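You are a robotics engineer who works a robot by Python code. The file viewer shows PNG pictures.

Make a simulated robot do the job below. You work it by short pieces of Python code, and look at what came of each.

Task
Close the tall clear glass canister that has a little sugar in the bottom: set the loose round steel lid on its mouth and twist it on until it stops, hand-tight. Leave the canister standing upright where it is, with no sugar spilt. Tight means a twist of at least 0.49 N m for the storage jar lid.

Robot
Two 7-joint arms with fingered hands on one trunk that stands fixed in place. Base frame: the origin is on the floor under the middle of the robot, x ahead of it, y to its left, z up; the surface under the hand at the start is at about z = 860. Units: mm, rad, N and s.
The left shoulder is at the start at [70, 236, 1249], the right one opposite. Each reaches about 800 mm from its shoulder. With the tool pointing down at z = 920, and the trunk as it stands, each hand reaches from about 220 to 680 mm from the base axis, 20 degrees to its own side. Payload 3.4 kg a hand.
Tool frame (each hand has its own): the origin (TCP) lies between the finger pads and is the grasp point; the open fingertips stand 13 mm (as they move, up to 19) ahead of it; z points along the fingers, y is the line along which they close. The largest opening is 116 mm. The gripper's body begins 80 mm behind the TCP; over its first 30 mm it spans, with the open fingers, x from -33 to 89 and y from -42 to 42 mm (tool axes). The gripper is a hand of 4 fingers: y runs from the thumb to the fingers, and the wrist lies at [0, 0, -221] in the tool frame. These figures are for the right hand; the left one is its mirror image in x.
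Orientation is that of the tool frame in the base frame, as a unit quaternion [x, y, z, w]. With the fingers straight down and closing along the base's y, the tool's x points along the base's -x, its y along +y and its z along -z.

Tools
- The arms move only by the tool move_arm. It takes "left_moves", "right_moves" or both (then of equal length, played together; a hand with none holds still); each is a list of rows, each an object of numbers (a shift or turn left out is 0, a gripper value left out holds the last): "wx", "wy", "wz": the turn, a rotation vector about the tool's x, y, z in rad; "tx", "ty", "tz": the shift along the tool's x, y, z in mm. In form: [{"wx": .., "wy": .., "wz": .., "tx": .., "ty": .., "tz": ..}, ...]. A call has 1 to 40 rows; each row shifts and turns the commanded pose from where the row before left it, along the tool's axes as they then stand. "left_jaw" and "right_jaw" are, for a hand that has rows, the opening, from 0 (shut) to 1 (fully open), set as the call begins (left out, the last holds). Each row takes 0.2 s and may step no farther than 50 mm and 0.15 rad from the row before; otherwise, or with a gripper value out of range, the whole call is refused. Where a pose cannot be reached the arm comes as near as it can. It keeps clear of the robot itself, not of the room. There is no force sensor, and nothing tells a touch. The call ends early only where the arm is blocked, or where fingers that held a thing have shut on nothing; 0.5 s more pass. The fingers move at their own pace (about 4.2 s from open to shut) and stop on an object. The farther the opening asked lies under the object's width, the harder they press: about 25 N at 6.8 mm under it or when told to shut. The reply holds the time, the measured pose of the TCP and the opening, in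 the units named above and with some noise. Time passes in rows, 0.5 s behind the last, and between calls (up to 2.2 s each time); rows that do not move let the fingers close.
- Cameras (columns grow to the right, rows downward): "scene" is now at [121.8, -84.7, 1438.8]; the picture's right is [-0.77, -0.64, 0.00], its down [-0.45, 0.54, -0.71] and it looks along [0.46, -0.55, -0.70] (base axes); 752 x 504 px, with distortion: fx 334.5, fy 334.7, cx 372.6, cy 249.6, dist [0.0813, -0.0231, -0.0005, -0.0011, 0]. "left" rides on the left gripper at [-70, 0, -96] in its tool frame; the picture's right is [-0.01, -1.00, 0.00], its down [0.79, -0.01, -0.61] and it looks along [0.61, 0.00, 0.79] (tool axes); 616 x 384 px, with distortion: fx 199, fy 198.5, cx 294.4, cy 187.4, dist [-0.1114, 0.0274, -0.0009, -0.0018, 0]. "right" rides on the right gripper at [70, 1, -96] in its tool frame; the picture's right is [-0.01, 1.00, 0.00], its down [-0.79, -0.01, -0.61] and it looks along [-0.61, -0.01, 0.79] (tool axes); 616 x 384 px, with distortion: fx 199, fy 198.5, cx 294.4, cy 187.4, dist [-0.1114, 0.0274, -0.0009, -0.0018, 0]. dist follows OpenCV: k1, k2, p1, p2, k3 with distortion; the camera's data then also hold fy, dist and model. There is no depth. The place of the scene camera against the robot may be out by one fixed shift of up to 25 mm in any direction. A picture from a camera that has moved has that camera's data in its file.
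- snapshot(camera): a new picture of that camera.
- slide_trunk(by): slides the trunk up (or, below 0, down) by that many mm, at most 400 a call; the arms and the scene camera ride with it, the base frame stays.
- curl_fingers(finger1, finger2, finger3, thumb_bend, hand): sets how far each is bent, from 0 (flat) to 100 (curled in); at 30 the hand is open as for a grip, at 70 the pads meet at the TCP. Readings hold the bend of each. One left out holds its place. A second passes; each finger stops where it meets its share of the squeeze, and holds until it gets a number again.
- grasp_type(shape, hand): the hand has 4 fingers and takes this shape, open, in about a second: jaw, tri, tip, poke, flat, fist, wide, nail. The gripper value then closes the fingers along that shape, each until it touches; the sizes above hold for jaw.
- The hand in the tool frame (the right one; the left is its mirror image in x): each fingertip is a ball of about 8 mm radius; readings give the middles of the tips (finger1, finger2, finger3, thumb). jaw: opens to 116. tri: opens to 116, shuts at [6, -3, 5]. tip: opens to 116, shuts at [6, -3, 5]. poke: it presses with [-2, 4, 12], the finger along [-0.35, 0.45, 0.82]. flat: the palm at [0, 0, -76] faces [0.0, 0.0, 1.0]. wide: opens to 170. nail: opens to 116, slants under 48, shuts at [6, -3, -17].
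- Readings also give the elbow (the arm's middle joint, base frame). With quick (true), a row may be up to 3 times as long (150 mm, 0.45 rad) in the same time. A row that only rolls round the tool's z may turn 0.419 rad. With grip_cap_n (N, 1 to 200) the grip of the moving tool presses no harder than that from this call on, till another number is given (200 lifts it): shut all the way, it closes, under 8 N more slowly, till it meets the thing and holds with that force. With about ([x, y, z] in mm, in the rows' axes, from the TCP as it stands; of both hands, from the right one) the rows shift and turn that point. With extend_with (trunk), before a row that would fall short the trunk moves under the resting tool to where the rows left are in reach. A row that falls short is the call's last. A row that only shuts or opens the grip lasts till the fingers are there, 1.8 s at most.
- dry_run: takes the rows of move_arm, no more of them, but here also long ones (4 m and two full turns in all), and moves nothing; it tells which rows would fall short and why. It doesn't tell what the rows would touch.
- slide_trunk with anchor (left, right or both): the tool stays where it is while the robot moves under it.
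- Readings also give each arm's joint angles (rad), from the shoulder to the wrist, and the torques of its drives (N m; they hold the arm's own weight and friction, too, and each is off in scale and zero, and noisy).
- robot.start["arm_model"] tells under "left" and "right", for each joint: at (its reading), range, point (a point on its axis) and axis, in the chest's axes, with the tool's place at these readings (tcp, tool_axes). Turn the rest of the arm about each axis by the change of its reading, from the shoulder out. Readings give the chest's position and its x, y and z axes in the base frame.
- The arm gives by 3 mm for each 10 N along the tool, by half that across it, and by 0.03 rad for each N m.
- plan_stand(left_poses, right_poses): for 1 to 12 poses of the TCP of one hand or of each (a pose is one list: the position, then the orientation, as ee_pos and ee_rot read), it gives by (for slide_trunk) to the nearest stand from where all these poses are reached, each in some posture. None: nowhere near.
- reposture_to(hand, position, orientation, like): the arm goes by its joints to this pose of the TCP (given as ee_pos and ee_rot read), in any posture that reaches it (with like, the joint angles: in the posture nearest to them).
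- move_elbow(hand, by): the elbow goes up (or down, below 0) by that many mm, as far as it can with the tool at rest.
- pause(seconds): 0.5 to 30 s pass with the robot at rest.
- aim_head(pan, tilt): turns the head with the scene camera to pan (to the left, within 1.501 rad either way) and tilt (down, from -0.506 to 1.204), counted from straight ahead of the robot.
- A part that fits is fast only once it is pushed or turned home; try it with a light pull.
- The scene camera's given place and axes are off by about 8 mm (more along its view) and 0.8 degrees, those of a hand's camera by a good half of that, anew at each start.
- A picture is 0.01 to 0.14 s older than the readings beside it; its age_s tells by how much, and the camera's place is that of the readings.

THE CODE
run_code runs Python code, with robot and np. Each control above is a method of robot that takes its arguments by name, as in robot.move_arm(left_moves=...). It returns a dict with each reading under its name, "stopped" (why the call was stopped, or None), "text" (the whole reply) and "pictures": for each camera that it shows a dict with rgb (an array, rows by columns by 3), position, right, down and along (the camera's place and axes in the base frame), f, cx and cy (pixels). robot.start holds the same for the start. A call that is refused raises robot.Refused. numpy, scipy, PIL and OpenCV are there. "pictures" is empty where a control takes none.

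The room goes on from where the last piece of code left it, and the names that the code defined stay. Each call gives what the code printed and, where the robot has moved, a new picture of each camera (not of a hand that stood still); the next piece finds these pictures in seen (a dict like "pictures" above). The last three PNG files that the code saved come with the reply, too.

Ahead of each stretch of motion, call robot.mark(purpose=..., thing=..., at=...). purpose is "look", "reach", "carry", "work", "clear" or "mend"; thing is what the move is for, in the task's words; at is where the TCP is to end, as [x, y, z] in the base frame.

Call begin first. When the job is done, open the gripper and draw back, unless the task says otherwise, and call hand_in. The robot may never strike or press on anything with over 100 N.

Request:
begin()

```text
The code runs in /workdir/runs/start0.
time: 0.0
left_ee_pos: [475.0, -28.9, 1172.3]
left_ee_rot: [0.0, 1.0, 0.0, 0.0]
left_finger_gap: 116.1
left_shape: jaw
left_bend: [30.0, 30.0, 30.0, 30.0]
left_fingertips: [[-19.4, 65.9, 5.4], [18.1, 65.9, 4.7], [18.3, -65.4, 4.7], [-18.9, -66.0, 5.5]]
left_joint angles: [2.187, 0.059, -1.946, 1.255, -0.887, 1.494, -0.522]
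left_joint torques: [13.14, 2.45, 3.42, -2.28, -0.22, -0.07, 0.05]
left_elbow: [299.5, 226.8, 1398.2]
right_ee_pos: [363.4, -438.8, 1166.2]
right_ee_rot: [0.0, 1.0, 0.001, -0.001]
right_finger_gap: 115.9
right_shape: jaw
right_bend: [30.0, 30.0, 30.0, 30.0]
right_fingertips: [[19.3, 66.3, 4.9], [-19.0, 66.1, 5.0], [-18.2, -66.1, 4.6], [19.1, -66.1, 5.0]]
right_joint angles: [0.318, 2.035, -0.162, 1.915, -1.096, 1.588, 1.806]
right_joint torques: [4.79, 8.3, 7.17, -2.05, -0.03, -0.39, 0.01]
right_elbow: [60.4, -485.2, 1367.0]
trunk travel left (down, up): [-755.0, 185.0]
chest position: [3.5, -2.3, 1249.5]
chest axes: [[1.0, 0.0002, -0.0022], [-0.0002, 1.0, 0.0017], [0.0022, -0.0017, 1.0]]
head pan, tilt: [-0.876, 0.775]
at 0 s; pictures: scene, right, left
```

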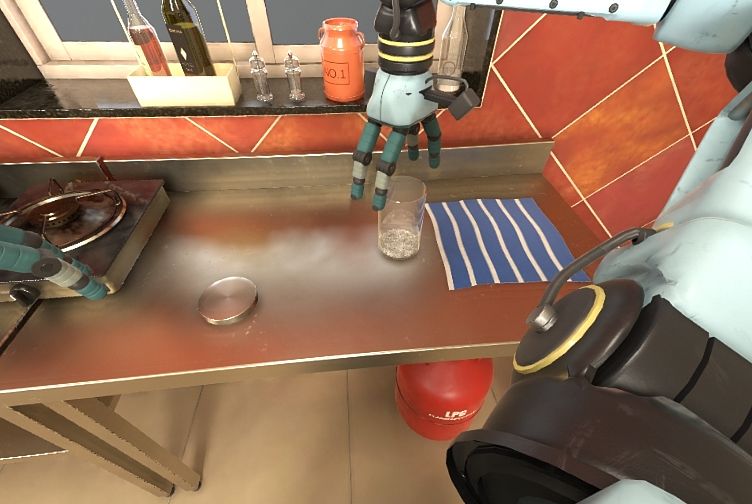

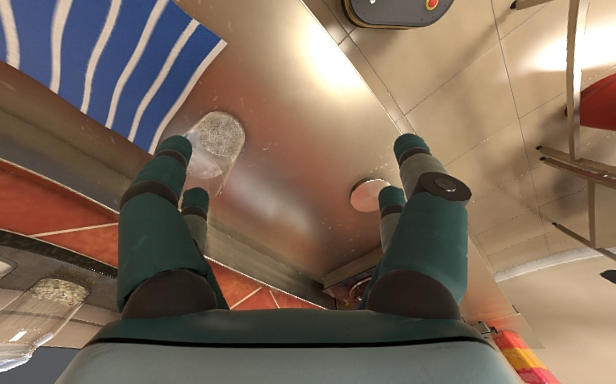

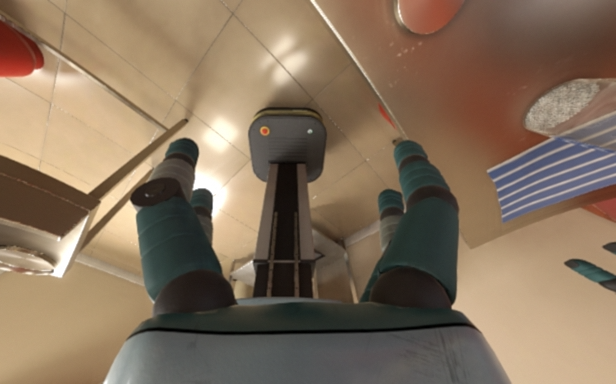

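```python
import numpy as np, cv2, json
from PIL import Image
S=robot.start
for k,v in S.items():
    if k not in('pictures',): print(k, v)
for c,p in S['pictures'].items():
    print(c,{k:(v if k!='rgb' else v.shape) for k,v in p.items()})
def crop(p,box,name,s=5):
    im=Image.fromarray(p['rgb']).crop(box); im=im.resize((im.width*s,im.height*s),Image.BICUBIC); im.save(name)
crop(S['pictures']['scene'],(340,150,480,280),'a.png',7)
crop(S['pictures']['scene'],(180,255,280,345),'b.png',9)
crop(S['pictures']['right'],(150,80,430,240),'c.png',4)
```

```text
stopped None
text time: 0.0
left_ee_pos: [475.0, -28.9, 1172.3]
left_ee_rot: [0.0, 1.0, 0.0, 0.0]
left_finger_gap: 116.1
left_shape: jaw
left_bend: [30.0, 30.0, 30.0, 30.0]
left_fingertips: [[-19.4, 65.9, 5.4], [18.1, 65.9, 4.7], [18.3, -65.4, 4.7], [-18.9, -66.0, 5.5]]
left_joint angles: [2.187, 0.059, -1.946, 1.255, -0.887, 1.494, -0.522]
left_joint torques: [13.14, 2.45, 3.42, -2.28, -0.22, -0.07, 0.05]
left_elbow: [299.5, 226.8, 1398.2]
right_ee_pos: [363.4, -438.8, 1166.2]
right_ee_rot: [0.0, 1.0, 0.001, -0.001]
right_finger_gap: 115.9
right_shape: jaw
right_bend: [30.0, 30.0, 30.0, 30.0]
right_fingertips: [[19.3, 66.3, 4.9], [-19.0, 66.1, 5.0], [-18.2, -66.1, 4.6], [19.1, -66.1, 5.0]]
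right_joint angles: [0.318, 2.035, -0.162, 1.915, -1.096, 1.588, 1.806]
right_joint torques: [4.79, 8.3, 7.17, -2.05, -0.03, -0.39, 0.01]
right_elbow: [60.4, -485.2, 1367.0]
trunk travel left (down, up): [-755.0, 185.0]
chest position: [3.5, -2.3, 1249.5]
chest axes: [[1.0, 0.0002, -0.0022], [-0.0002, 1.0, 0.0017], [0.0022, -0.0017, 1.0]]
head pan, tilt: [-0.876, 0.775]
time 0.0
left_ee_pos [475.0, -28.9, 1172.3]
left_ee_rot [0.0, 1.0, 0.0, 0.0]
left_finger_gap 116.1
left_shape jaw
left_bend [30.0, 30.0, 30.0, 30.0]
left_fingertips [[-19.4, 65.9, 5.4], [18.1, 65.9, 4.7], [18.3, -65.4, 4.7], [-18.9, -66.0, 5.5]]
left_joint angles [2.187, 0.059, -1.946, 1.255, -0.887, 1.494, -0.522]
left_joint torques [13.14, 2.45, 3.42, -2.28, -0.22, -0.07, 0.05]
left_elbow [299.5, 226.8, 1398.2]
right_ee_pos [363.4, -438.8, 1166.2]
right_ee_rot [0.0, 1.0, 0.001, -0.001]
right_finger_gap 115.9
right_shape jaw
right_bend [30.0, 30.0, 30.0, 30.0]
right_fingertips [[19.3, 66.3, 4.9], [-19.0, 66.1, 5.0], [-18.2, -66.1, 4.6], [19.1, -66.1, 5.0]]
right_joint angles [0.318, 2.035, -0.162, 1.915, -1.096, 1.588, 1.806]
right_joint torques [4.79, 8.3, 7.17, -2.05, -0.03, -0.39, 0.01]
right_elbow [60.4, -485.2, 1367.0]
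trunk travel left (down, up) [-755.0, 185.0]
chest position [3.5, -2.3, 1249.5]
chest axes [[1.0, 0.0002, -0.0022], [-0.0002, 1.0, 0.0017], [0.0022, -0.0017, 1.0]]
head pan, tilt [-0.876, 0.775]
arm_model {'left': {'at': [2.18672, 0.05917, -1.94691, 1.25489, -0.8861, 1.49348, -0.52116], 'range': [[-1.15192, 2.96706], [-0.40143, 2.56563], [-2.56563, 2.56563], [0.03491, 2.51327], [-2.86234, 2.86234], [-2.00713, 2.00713], [-3.00197, 3.00197]], 'point': [[67.2, 171.3, 0.0], [67.2, 238.2, -0.2], [133.9, 243.1, 47.3], [297.1, 228.0, 150.4], [365.3, 154.0, 161.5], [468.0, -24.4, 146.4], [468.2, -24.5, 91.4]], 'axis': [[0.0, -1.0, 0.0017], [-0.5795, 0.0014, 0.815], [-0.8135, -0.0602, -0.5784], [0.5213, 0.3653, -0.7712], [-0.4977, 0.8643, 0.0729], [0.8667, 0.4989, 0.002], [-0.0039, 0.0027, 1.0]], 'slides': [False, False, False, False, False, False, False], 'tcp': [468.9, -25.0, -75.0], 'tool_axes': [[-1.0, -0.0012, -0.0039], [-0.0012, 1.0, -0.0027], [0.0039, -0.0027, -1.0]]}, 'right': {'at': [0.31782, 2.03558, -0.16179, 1.91463, -1.09519, 1.58773, 1.80607], 'range': [[-1.15192, 2.96706], [-0.40143, 2.56563], [-2.56563, 2.56563], [0.03491, 2.51327], [-2.86234, 2.86234], [-2.00713, 2.00713], [-3.00197, 3.00197]], 'point': [[67.2, -167.1, 0.5], [67.2, -234.0, 0.6], [55.6, -307.3, 35.7], [56.8, -480.3, 122.4], [156.9, -482.5, 137.5], [357.5, -434.3, 141.6], [357.7, -434.4, 86.6]], 'axis': [[0.0, -1.0, 0.0017], [-0.9492, -0.0005, -0.3146], [-0.141, -0.8932, 0.4269], [-0.1246, 0.4438, 0.8874], [0.9722, 0.2334, 0.0198], [-0.2334, 0.9724, -0.0031], [0.0036, -0.0024, -1.0]], 'slides': [False, False, False, False, False, False, False], 'tcp': [358.3, -434.8, -79.8], 'tool_axes': [[-1.0, -0.0003, -0.0036], [-0.0002, 1.0, -0.0024], [0.0036, -0.0024, -1.0]]}}
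scene {'position': array([ 121.8,  -84.7, 1438.8]), 'right': array([-7.684e-01, -6.400e-01,  6.000e-04]), 'down': array([-0.4495,  0.5389, -0.7124]), 'along': array([ 0.4556, -0.5477, -0.7017]), 'f': 334.5, 'cx': 372.6, 'cy': 249.6, 'fy': 334.7, 'dist': array([ 0.0813, -0.0231, -0.0005, -0.0011,  0.    ]), 'model': 'radial', 'age_s': 0.047, 'rgb': (504, 752, 3)}
right {'position': array([ 295. , -439.1, 1260.1]), 'right': array([8.1e-03, 1.0e+00, 1.0e-04]), 'down': array([ 0.7951, -0.0065,  0.6064]), 'along': array([ 0.6064, -0.0048, -0.7952]), 'f': 199.0, 'cx': 294.4, 'cy': 187.4, 'fy': 198.5, 'dist': array([-0.1114,  0.0274, -0.0009, -0.0018,  0.    ]), 'model': 'radial', 'age_s': 0.023, 'rgb': (384, 616, 3)}
left {'position': array([ 543.2,  -28.1, 1266.5]), 'right': array([ 1.040e-02, -9.999e-01,  4.000e-04]), 'down': array([-0.7942, -0.0081,  0.6076]), 'along': array([-0.6076, -0.0066, -0.7942]), 'f': 199.0, 'cx': 294.4, 'cy': 187.4, 'fy': 198.5, 'dist': array([-0.1114,  0.0274, -0.0009, -0.0018,  0.    ]), 'model': 'radial', 'age_s': 0.026, 'rgb': (384, 616, 3)}
at 0 s; pictures: a.png, b.png, c.png
```

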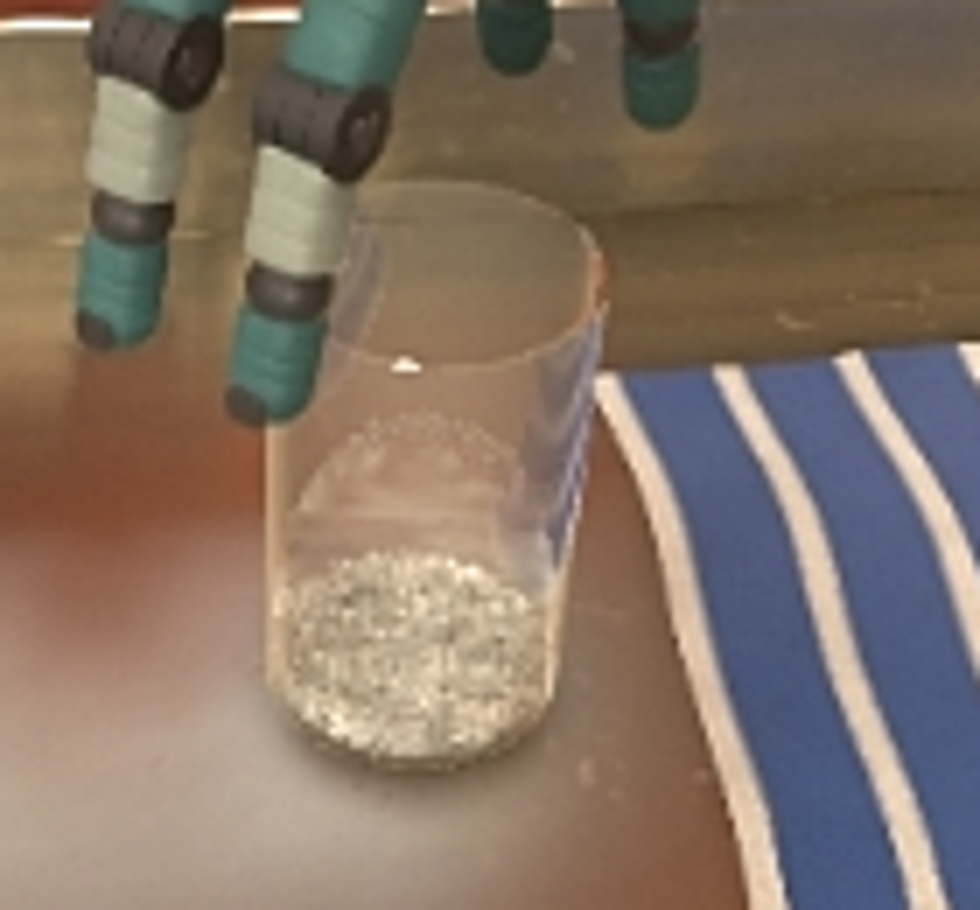

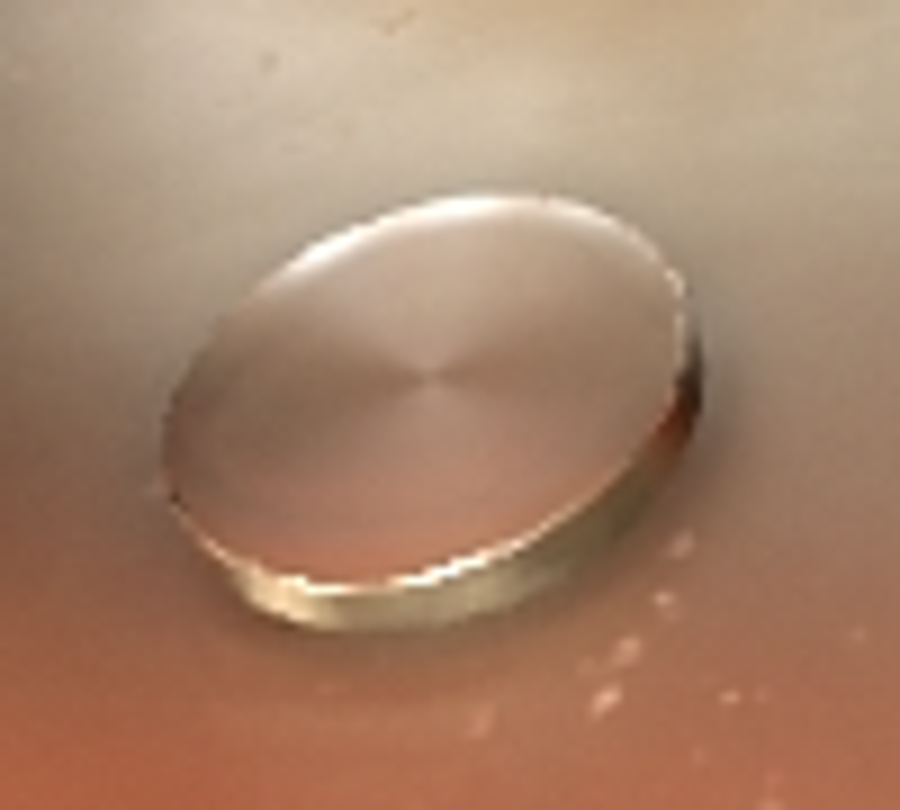

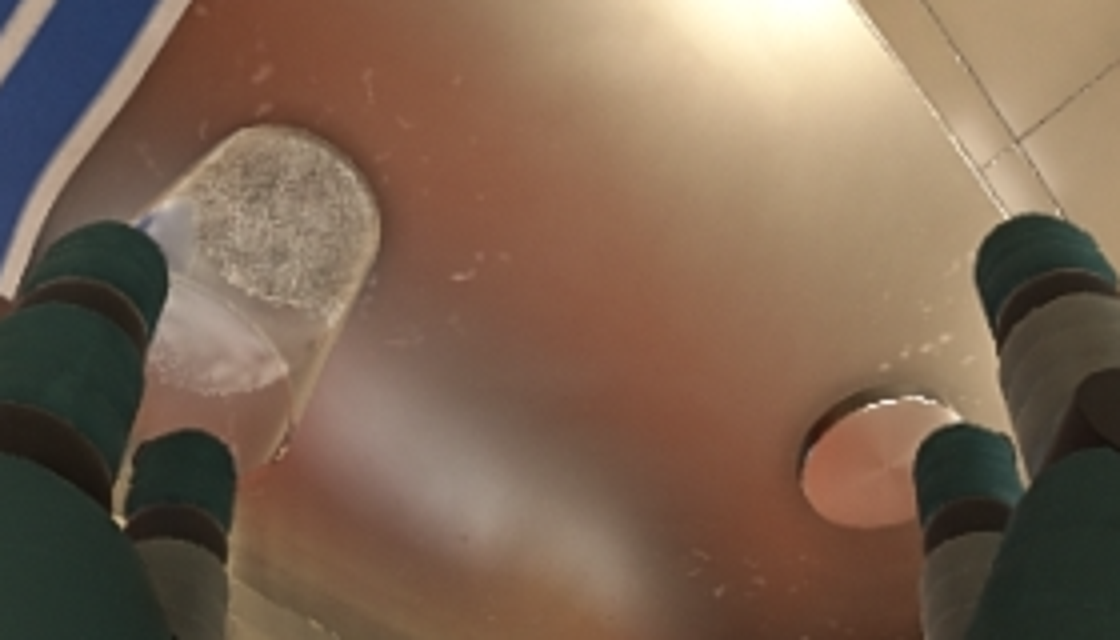

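```python
from scipy.spatial.transform import Rotation as Rot
from scipy.optimize import least_squares
def K(p): return np.array([[p['f'],0,p['cx']],[0,p.get('fy',p['f']),p['cy']],[0,0,1]])
def Rc(p): return np.array([p['right'],p['down'],p['along']])
def ray(p,u,v):
    x=cv2.undistortPointsIter(np.array([[[u,v]]],float),K(p),np.array(p['dist'],float),None,None,(3,100,1e-9))[0,0]
    d=Rc(p).T@np.array([x[0],x[1],1]); return np.array(p['position'],float),d/np.linalg.norm(d)
def proj(p,X):
    X=np.atleast_2d(X).astype(float); c=(X-p['position'])@Rc(p).T
    return cv2.projectPoints(c,np.zeros(3),np.zeros(3),K(p),np.array(p['dist'],float))[0][:,0]
def onz(p,u,v,z):
    o,d=ray(p,u,v); return o+d*(z-o[2])/d[2]
def tri(rs):
    A=np.zeros((3,3));b=np.zeros(3)
    for o,d in rs:
        M=np.eye(3)-np.outer(d,d);A+=M;b+=M@o
    X=np.linalg.solve(A,b); return X,[np.linalg.norm(np.cross(X-o,d)) for o,d in rs]
P0=S['pictures']
sc,ri,le=P0['scene'],P0['right'],P0['left']
print('lid',tri([ray(sc,180+430/9-.5,255+377/9-.5),ray(ri,150+893/4-.5,80+465/4-.5)]))
for z in (860,875): print(z,onz(sc,227.3,296.4,z),onz(ri,372.75,195.75,z))
print('sugar',tri([ray(sc,340+412/7-.5,150+655/7-.5),ray(ri,150+283/4-.5,80+218/4-.5)]))
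for z in (860,875): print(z,onz(sc,340+412/7-.5,150+655/7-.5,z),onz(ri,150+283/4-.5,80+218/4-.5,z))
pts=[(165,440),(215,330),(320,250),(480,195),(620,220),(685,300),(660,430),(530,535),(350,588),(210,545)]
Q=np.array([onz(sc,180+u/9-.5,255+v/9-.5,875) for u,v in pts]);print(Q, np.linalg.norm(Q-onz(sc,227.3,296.4,875),axis=1))
crop(le,(370,0,616,200),'a.png',4)
crop(sc,(0,0,752,504),'b.png',2)
# table edges
for uv in [(0,392),(510,343),(165,193),(540,175),(555,142),(0,165),(448,289),(426,203),(590,281),(530,198),(122,287),(170,200)]:
    print(uv,onz(sc,*uv,860).round())
```

```text
lid (array([ 638.90770937, -229.44749535,  857.75851712]), [np.float64(5.431008161752191), np.float64(5.431008161752329)])
860 [ 644.12346819 -229.44849044  860.        ] [ 629.96480552 -232.79784555  860.        ]
875 [ 630.58709635 -225.69723377  875.        ] [ 617.40676483 -240.53224274  875.        ]
sugar (array([ 459.86645983, -598.30667874,  858.01558982]), [np.float64(3.958701369593657), np.float64(3.9587013695935194)])
860 [ 462.81195185 -595.92962205  860.        ] [ 455.12398818 -598.56678034  860.        ]
875 [ 453.97439263 -582.68075486  875.        ] [ 449.12083941 -592.58827071  875.        ]
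[[ 660.14932721 -178.89965796  875.        ]
 [ 680.39823985 -202.64040569  875.        ]
 [ 683.69977668 -231.0531957   875.        ]
 [ 669.97488619 -264.74784146  875.        ]
 [ 637.46870909 -281.21007754  875.        ]
 [ 604.92747946 -275.98584802  875.        ]
 [ 577.80888461 -249.52085855  875.        ]
 [ 575.81358498 -214.63500356  875.        ]
 [ 593.66765195 -182.65434565  875.        ]
 [ 626.72571396 -170.03454556  875.        ]] [55.35285535 54.88868133 53.38204885 55.46483525 55.93775485 56.45671495
 57.9059991  55.8794281  56.70745623 55.79646166]
(0, 392) [754. 112. 860.]
(510, 343) [ 136. -510.  860.]
(165, 193) [1103. -333.  860.]
(540, 175) [  309. -1123.   860.]
(555, 142) [  349. -1363.   860.]
(0, 165) [1602.  -92.  860.]
(448, 289) [ 292. -548.  860.]
(426, 203) [ 502. -780.  860.]
(590, 281) [  68. -767.  860.]
(530, 198) [ 286. -987.  860.]
(122, 287) [ 836. -106.  860.]
(170, 200) [1061. -325.  860.]
at 0 s; pictures: a.png, b.png
```

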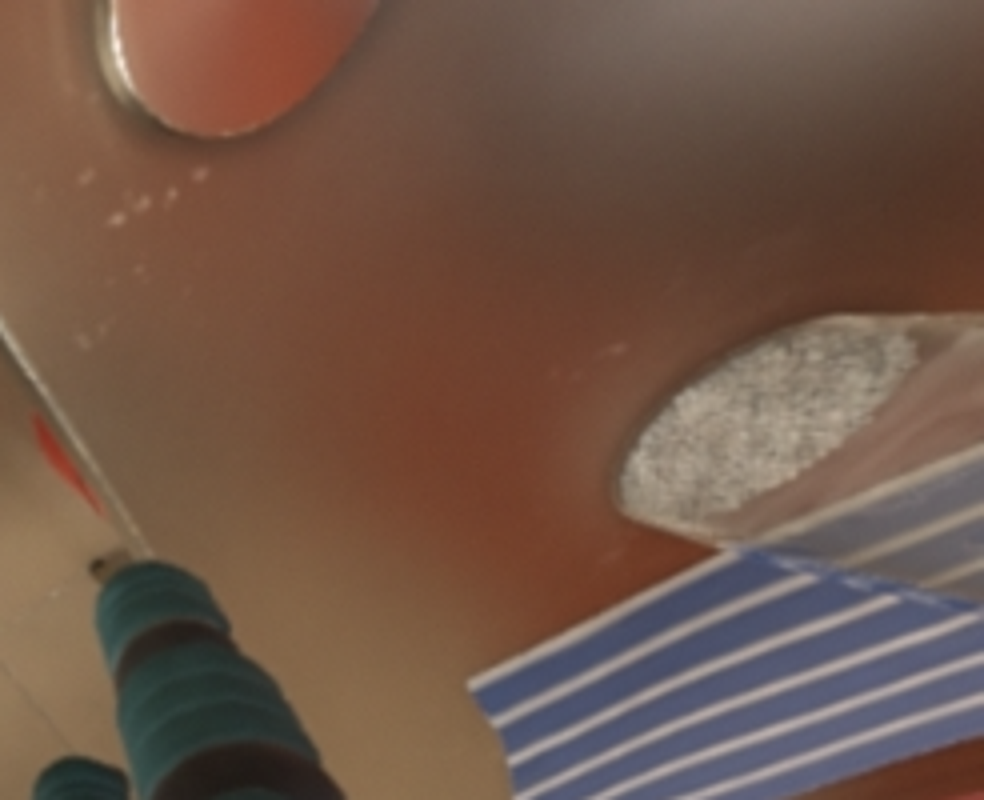

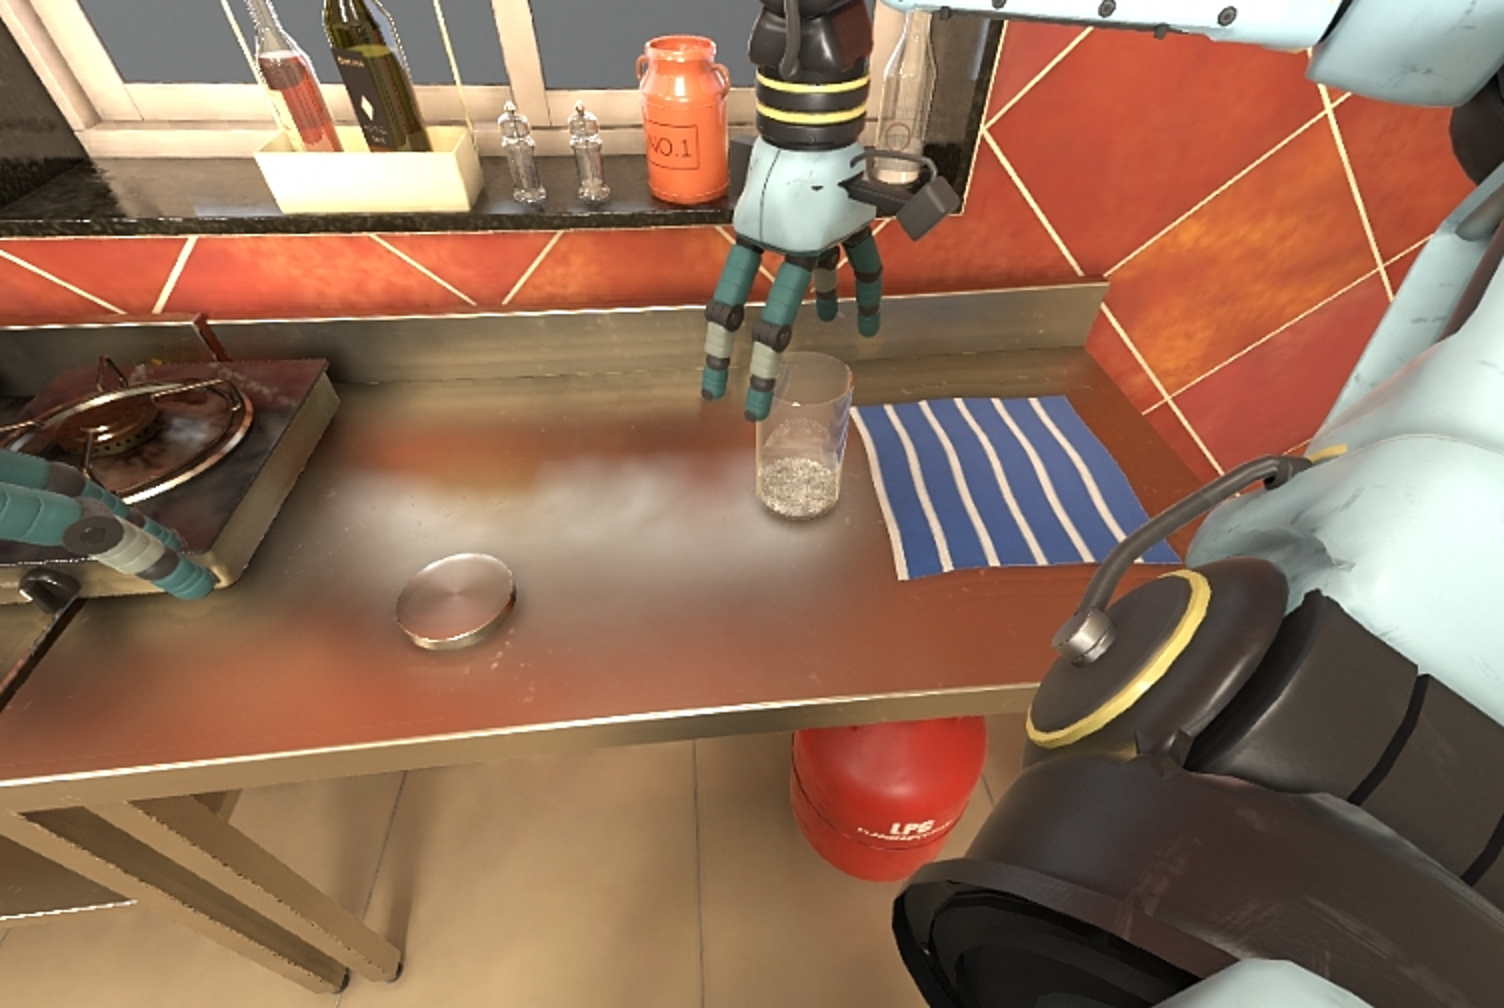

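```python
def pose(r,h='right'): return np.array(r[h+'_ee_pos'],float),Rot.from_quat(r[h+'_ee_rot'])
def tips(r,h='right'):
    p,R=pose(r,h); return p+R.apply(np.array(r[h+'_fingertips']))
def view(p,box,name,s=5,pts=(),curves=(),img=None):
    im=Image.fromarray(p['rgb'] if img is None else img).crop(box); im=np.array(im.resize((im.width*s,im.height*s),Image.BICUBIC))
    f=lambda q:((np.array(q)+.5-np.array(box[:2]))*s-.5)
    for q in pts: cv2.circle(im,tuple(int(round(a)) for a in f(q)),3,(255,0,255),-1)
    for c in curves:
        for q in c: cv2.circle(im,tuple(int(round(a)) for a in f(q)),1,(0,255,0),-1)
    Image.fromarray(im).save(name); return im
def circ(c,r,z,n=60):
    t=np.linspace(0,2*np.pi,n,endpoint=False); return np.c_[c[0]+r*np.cos(t),c[1]+r*np.sin(t),np.full(n,z)]
r=robot.snapshot(camera='scene'); print(r.keys(), r['text'])
def avg(cam,n=6):
    rs=[robot.snapshot(camera=cam) for _ in range(n)]
    ps=[x['pictures'][cam] for x in rs]
    p=dict(ps[-1]); p['rgb']=np.mean([q['rgb'] for q in ps],0).round().astype(np.uint8)
    for k in('position','right','down','along'): p[k]=np.mean([q[k] for q in ps],0)
    return p,rs
view(sc,(340,130,480,280),'a.png',7,pts=proj(sc,tips(S)))
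view(sc,(0,220,140,320),'b.png',7,pts=proj(sc,tips(S,'left')))
view(ri,(130,80,480,260),'c.png',4,pts=proj(ri,tips(S)))
qd=[0,1,0,0]
print(robot.plan_stand(right_poses=[[618,-240,872]+qd,[452,-595,1060]+qd]))
Rl=Rot.from_matrix(np.array([[0,0,-1],[.906,.423,0],[.423,-.906,0]]).T*np.array([1,1,1]))
print(np.linalg.det(np.array([[0,0,-1],[.906,.423,0],[.423,-.906,0]])))
print(robot.plan_stand(left_poses=[[452,-595,940]+list(Rl.as_quat())]))
```

```text
dict_keys(['stopped', 'text', 'taken', 'pictures']) taken
{'stopped': None, 'text': 'by: -100.0', 'by': -100.0, 'pictures': {}}
0.999765
{'stopped': None, 'text': 'by: None', 'by': None, 'pictures': {}}
at 0 s; pictures: scene, a.png, b.png, c.png
```

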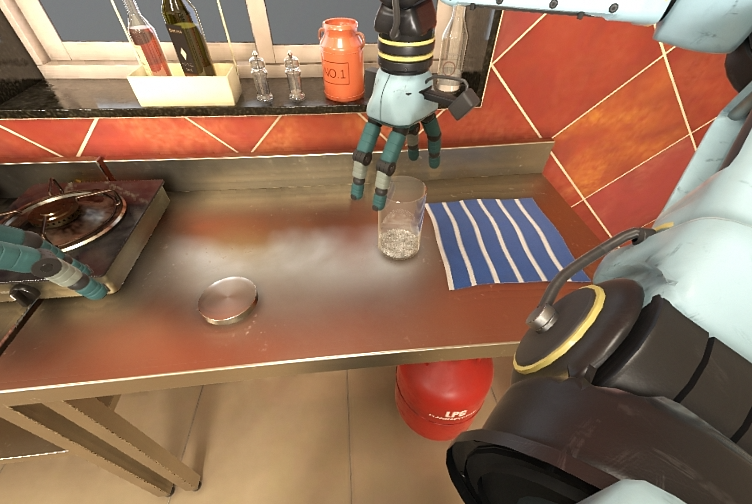

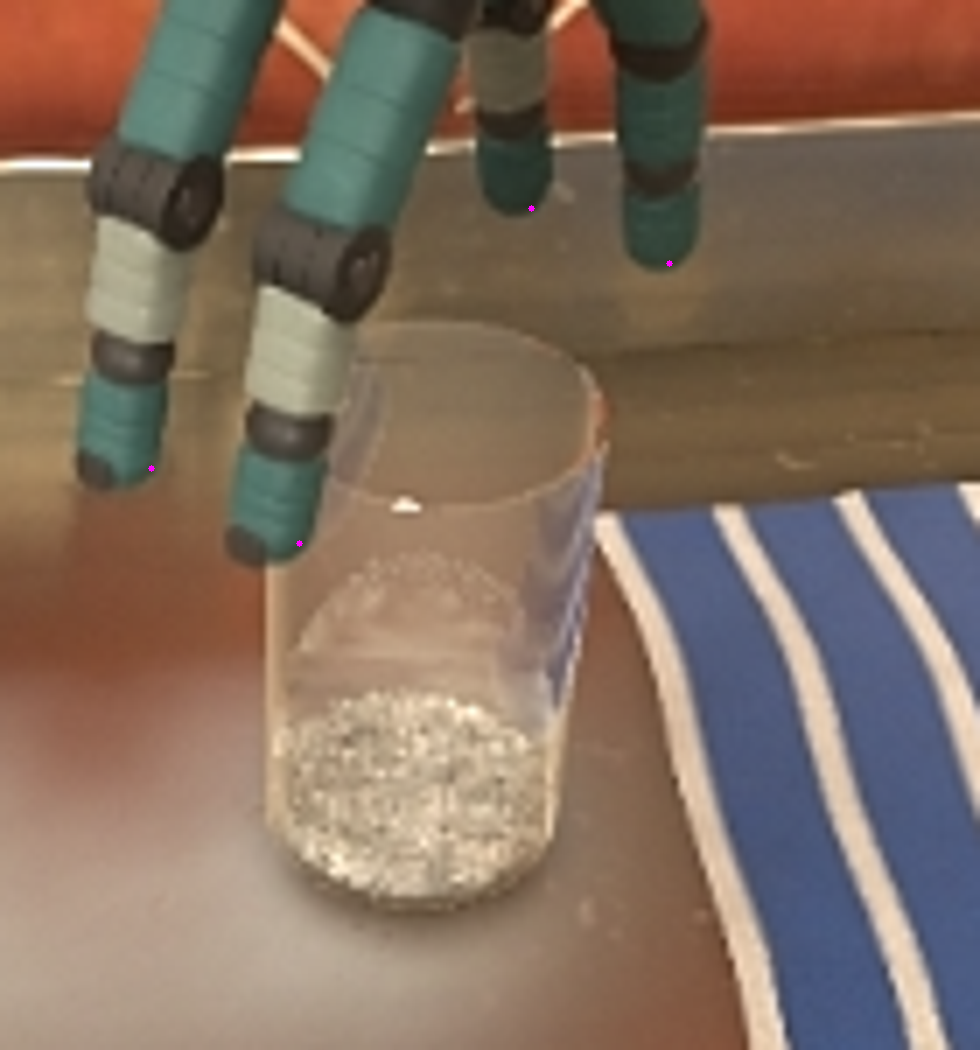

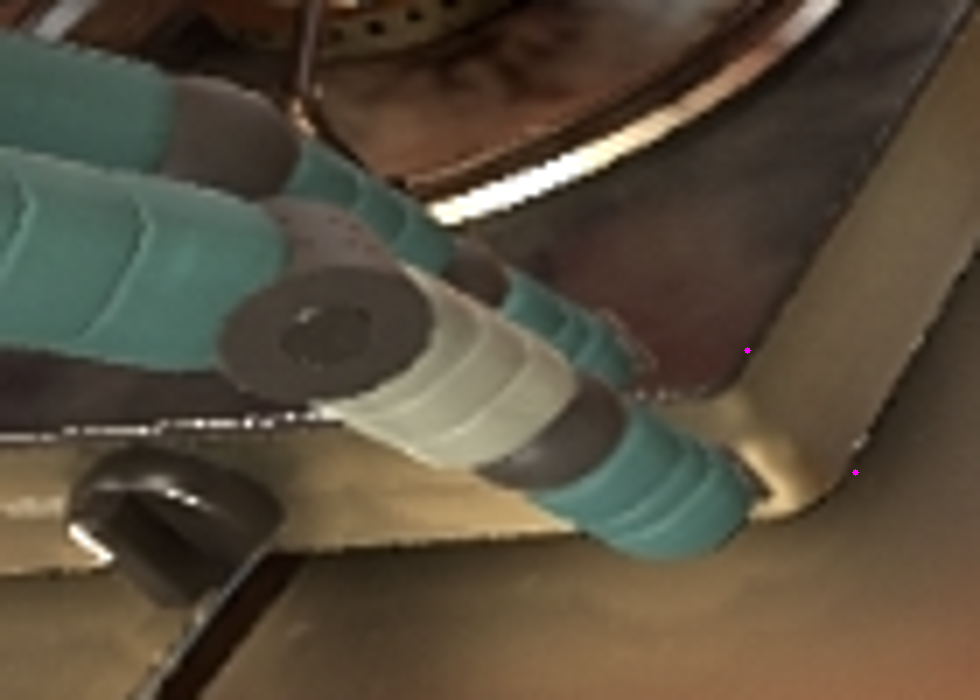

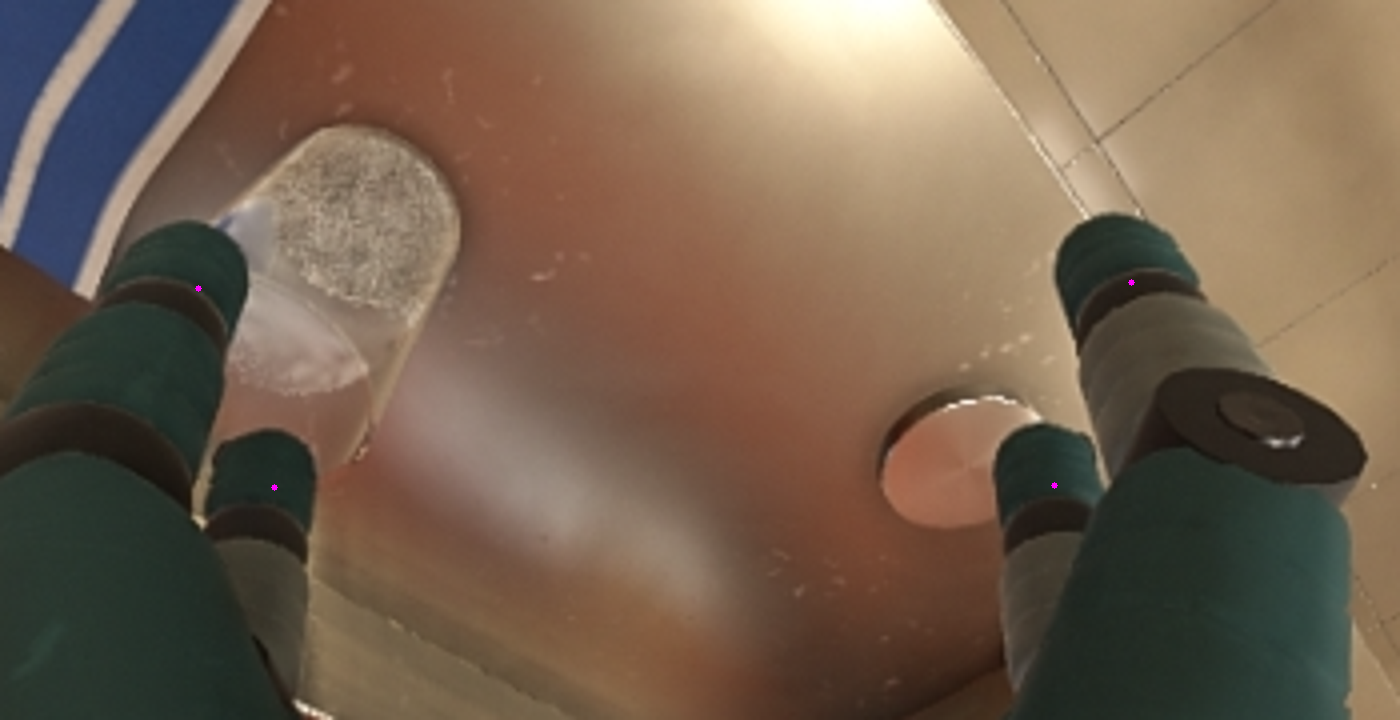

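```python
V={}
def keep(tag,r,cams=('scene','right')):
    V[tag]={'r':{k:v for k,v in r.items() if k!='pictures'}}
    for c in cams: V[tag][c]=avg(c)[0]
def brief(r):
    p,R=pose(r); x=R.apply([1,0,0]); z=R.apply([0,0,1])
    print('t',r['time'],'stop',r['stopped'],'pos',p,'yaw %.4f'%np.arctan2(x[1],x[0]),'z',z.round(4),'gap',r['right_finger_gap'])
    print('  q',r['right_joint angles'],'tau',r['right_joint torques']); print('  tips',r['right_fingertips'],'bend',r['right_bend'],'chest',r['chest position'])
keep('s0',S,('scene','right','left'))
robot.mark(purpose='reach',thing='round steel lid',at=[618,-240,872])
r=robot.slide_trunk(by=-100); print(r['text'])
keep('s1',r,('scene','right','left'))
view(V['s1']['right'],(0,0,616,384),'a.png',3)
view(V['s1']['scene'],(130,60,630,400),'b.png',3)
```

```text
time: 1.8
left_ee_pos: [473.1, -29.1, 1071.7]
left_ee_rot: [0.0, 1.0, 0.001, -0.001]
left_finger_gap: 116.1
left_shape: jaw
left_bend: [30.0, 30.0, 30.0, 30.0]
left_fingertips: [[-19.4, 65.9, 5.4], [18.1, 65.9, 4.7], [18.3, -65.4, 4.7], [-18.9, -66.0, 5.5]]
left_joint angles: [2.189, 0.059, -1.946, 1.255, -0.885, 1.496, -0.52]
left_joint torques: [12.25, 2.08, 2.84, -1.65, -0.3, -0.12, 0.04]
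left_elbow: [298.5, 226.4, 1298.5]
right_ee_pos: [363.2, -439.1, 1065.9]
right_ee_rot: [0.0, 1.0, 0.001, -0.001]
right_finger_gap: 115.9
right_shape: jaw
right_bend: [30.0, 30.0, 30.0, 30.0]
right_fingertips: [[19.3, 66.3, 4.9], [-19.0, 66.1, 5.0], [-18.2, -66.1, 4.6], [19.1, -66.1, 5.0]]
right_joint angles: [0.316, 2.037, -0.159, 1.915, -1.094, 1.588, 1.806]
right_joint torques: [4.75, 8.1, 6.76, -1.85, -0.11, -0.43, 0.04]
right_elbow: [58.2, -482.5, 1271.9]
trunk travel left (down, up): [-655.0, 285.0]
chest position: [1.3, -2.0, 1149.5]
chest axes: [[1.0, 0.0, -0.0021], [0.0, 1.0, 0.0016], [0.0021, -0.0016, 1.0]]
head pan, tilt: [-0.876, 0.775]
at 2 s; pictures: scene, right, left, a.png, b.png
```

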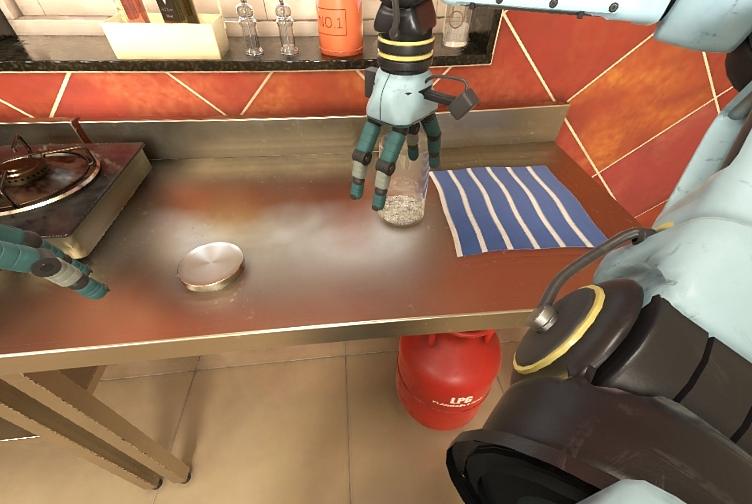

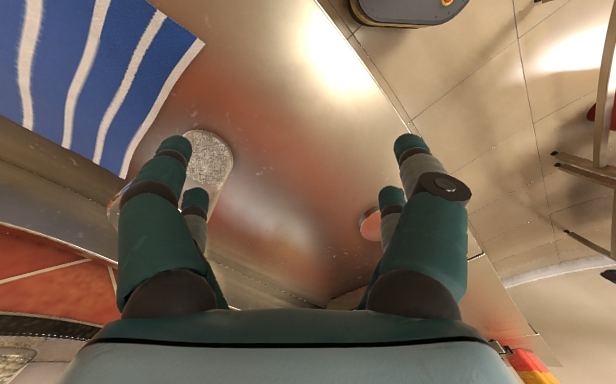

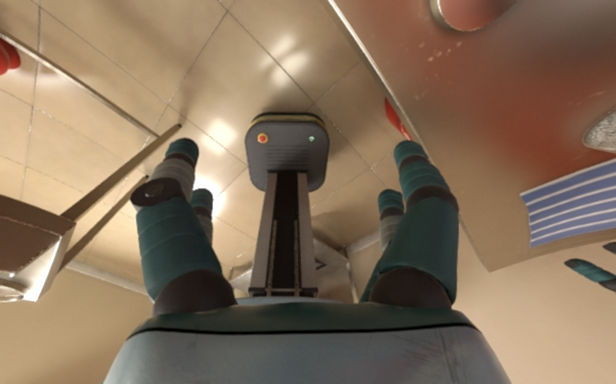

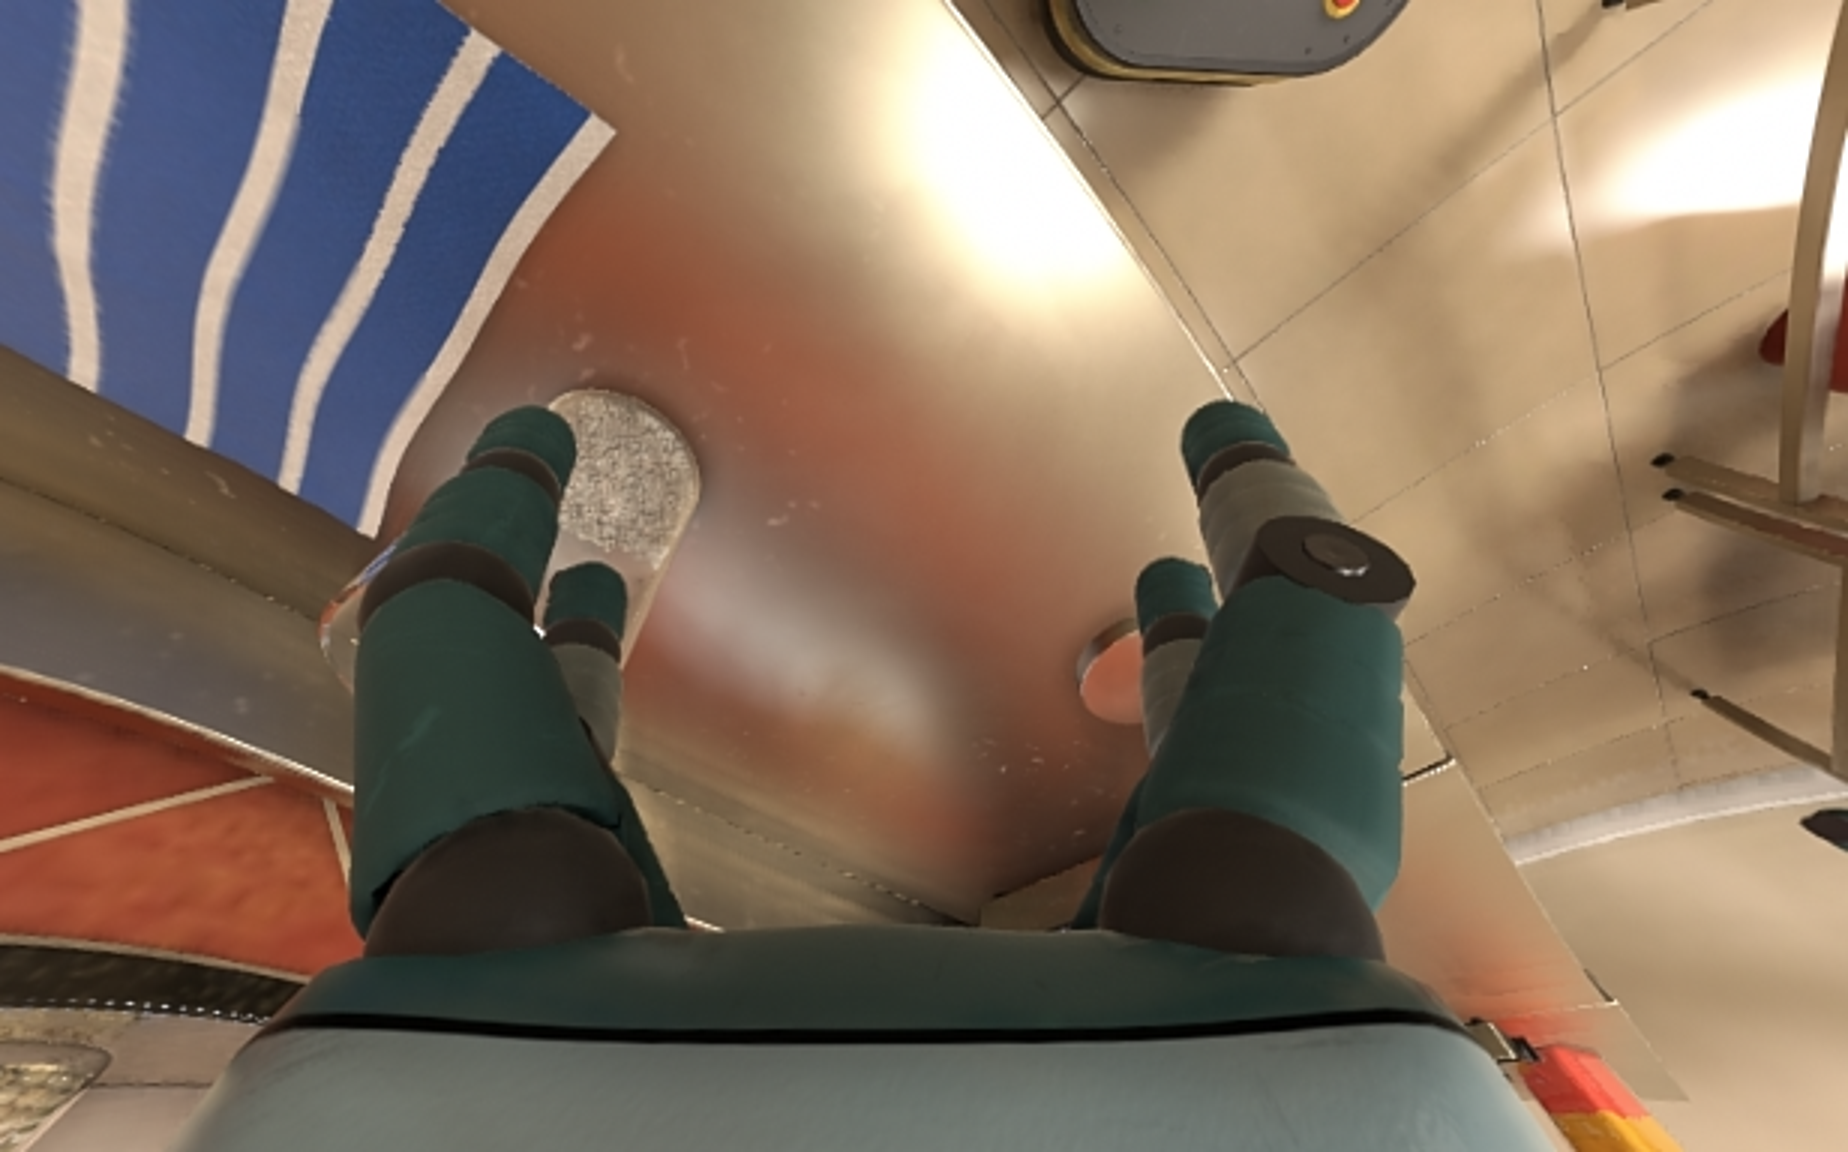

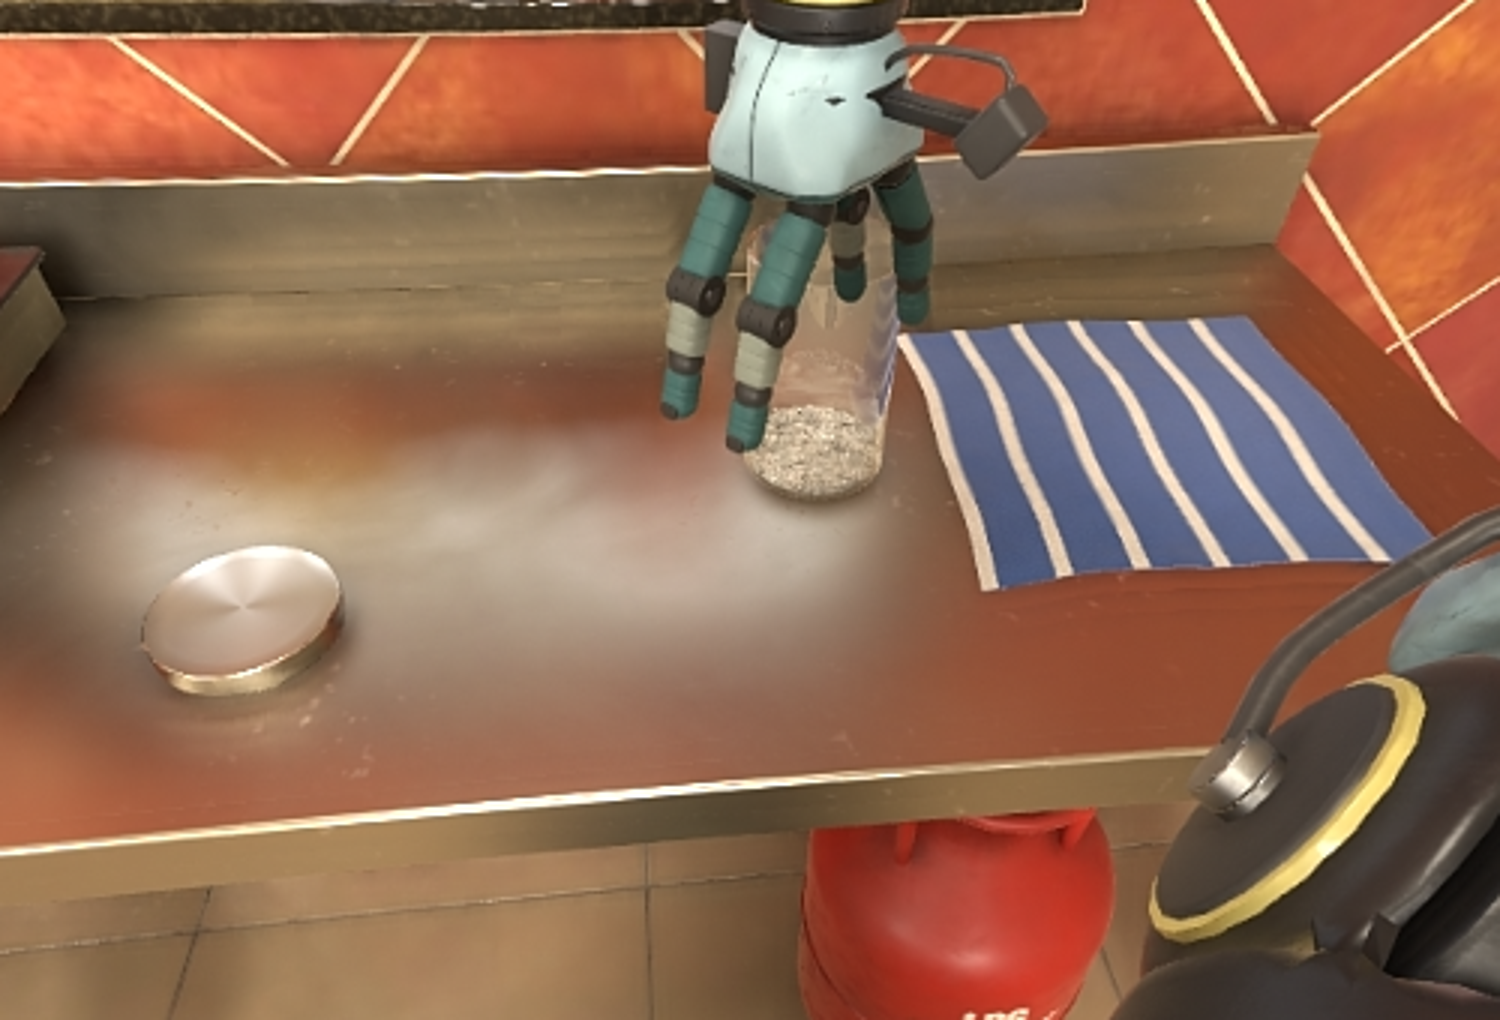

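```python
def Ry(yaw): # tool down, tool x at this yaw
    return Rot.from_rotvec([0,0,yaw-np.pi])*Rot.from_quat([0,1,0,0])
def rows_from(p,R,poses):
    out=[]
    for p2,R2 in poses:
        t=R.inv().apply(np.array(p2)-p); w=(R.inv()*R2).as_rotvec()
        t[np.abs(t)<1e-7]=0; w[np.abs(w)<1e-9]=0
        out.append(dict(zip(('tx','ty','tz','wx','wy','wz'),map(float,np.r_[t,w])))); p,R=np.array(p2,float),R2
    return out
def ease(n,k=3):
    w=np.minimum(np.minimum(np.arange(1,n+1),np.arange(n,0,-1)),k).astype(float); return np.cumsum(w)/w.sum()
def line(p0,y0,p1,y1,n,k=3):
    p0=np.array(p0,float);p1=np.array(p1,float)
    return [(p0+(p1-p0)*s,Ry(y0+(y1-y0)*s)) for s in ease(n,k)]
cp=np.array([363.2,-439.1,1065.9]); cy=np.pi
for yd in (30,45,55,65):
    y1=2*np.pi+np.radians(yd)
    ps=line(cp,cy,[618,-240,950],y1,6,1)+[([618,-240,876],Ry(y1)),([600,-280,1050],Ry(y1)),([452,-595,1080],Ry(y1)),([452,-595,1030],Ry(y1))]+line([452,-595,1030],y1,[452,-595,1030],y1-6,20,1)
    print(yd,robot.dry_run(right_moves=rows_from(cp,Ry(cy),ps))['text'])
```

```text
30 right hand would fall short: row 29, 30 (row 29: joint 6, 7 at its end (1 is at the shoulder); short by 1.0 mm and 0.279 rad; another posture of the arm reaches the last pose; with extend_with the robot looks for a place from which the rows are in reach)
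right fingertips at the last pose, as now bent (base frame): [[512.0, -625.0, 1026.0], [485.0, -653.0, 1026.0], [390.0, -562.0, 1026.0], [416.0, -534.0, 1026.0]]
45 right hand would fall short: row 30 (row 30: joint 6, 7 at its end (1 is at the shoulder); short by 1.0 mm and 0.314 rad; another posture of the arm reaches the last pose; with extend_with the robot looks for a place from which the rows are in reach)
right fingertips at the last pose, as now bent (base frame): [[518.0, -609.0, 1026.0], [500.0, -642.0, 1026.0], [384.0, -578.0, 1026.0], [402.0, -545.0, 1026.0]]
55 right hand would fall short: row 30 (row 30: joint 6, 7 at its end (1 is at the shoulder); short by 1.0 mm and 0.14 rad; another posture of the arm reaches the last pose; with extend_with the robot looks for a place from which the rows are in reach)
right fingertips at the last pose, as now bent (base frame): [[520.0, -597.0, 1026.0], [508.0, -633.0, 1026.0], [383.0, -590.0, 1026.0], [395.0, -554.0, 1026.0]]
65 every row is in reach
right fingertips at the last pose, as now bent (base frame): [[519.0, -585.0, 1026.0], [513.0, -622.0, 1026.0], [383.0, -602.0, 1026.0], [389.0, -565.0, 1026.0]]
at 2 s; pictures: scene
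```

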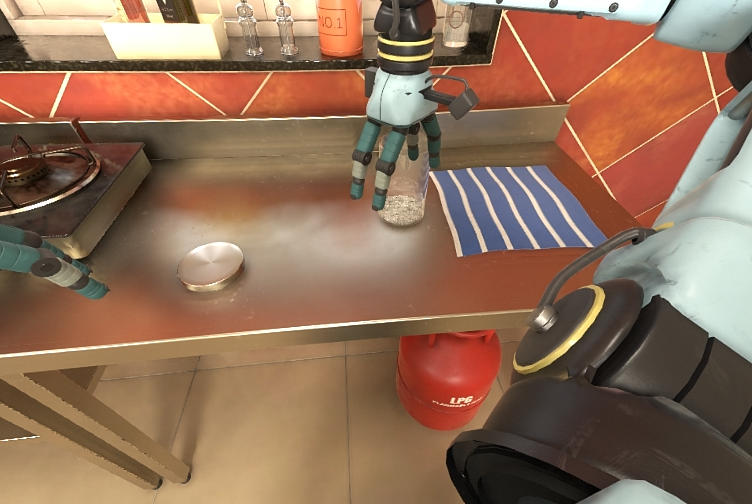

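```python
y1=2*np.pi+np.radians(50)
def go(ps,yaw,**kw):
    global cp,cy
    r=robot.move_arm(right_moves=rows_from(cp,Ry(cy),ps),**kw)
    cp=np.array(ps[-1][0],float); cy=yaw; brief(r)
    if r['stopped']: print(r['text'])
    return r
ps=line(cp,cy,[615,-242,965],y1,29,3)
print(max(abs(x['wz']) for x in rows_from(cp,Ry(cy),ps)))
r=go(ps,y1,right_jaw=1.0)
keep('s2',r)
view(V['s2']['right'],(130,0,480,330),'a.png',4)
view(V['s2']['scene'],(340,110,480,250),'b.png',8)
```

```text
0.1486761955402579
t 10.9 stop None pos [ 614.8 -240.   966. ] yaw 0.8736 z [-4.5e-03  1.0e-04 -1.0e+00] gap 115.9
  q [1.721, 0.48, -1.731, 0.913, -1.41, 1.583, -2.023] tau [15.67, -0.26, 6.46, -0.67, 0.04, -0.37, 0.07]
  tips [[19.3, 66.3, 4.9], [-19.0, 66.1, 5.0], [-18.2, -66.1, 4.6], [19.1, -66.1, 5.0]] bend [30.0, 30.0, 30.0, 30.0] chest [3.9, -1.0, 1148.8]
at 11 s; pictures: scene, right, a.png, b.png
```

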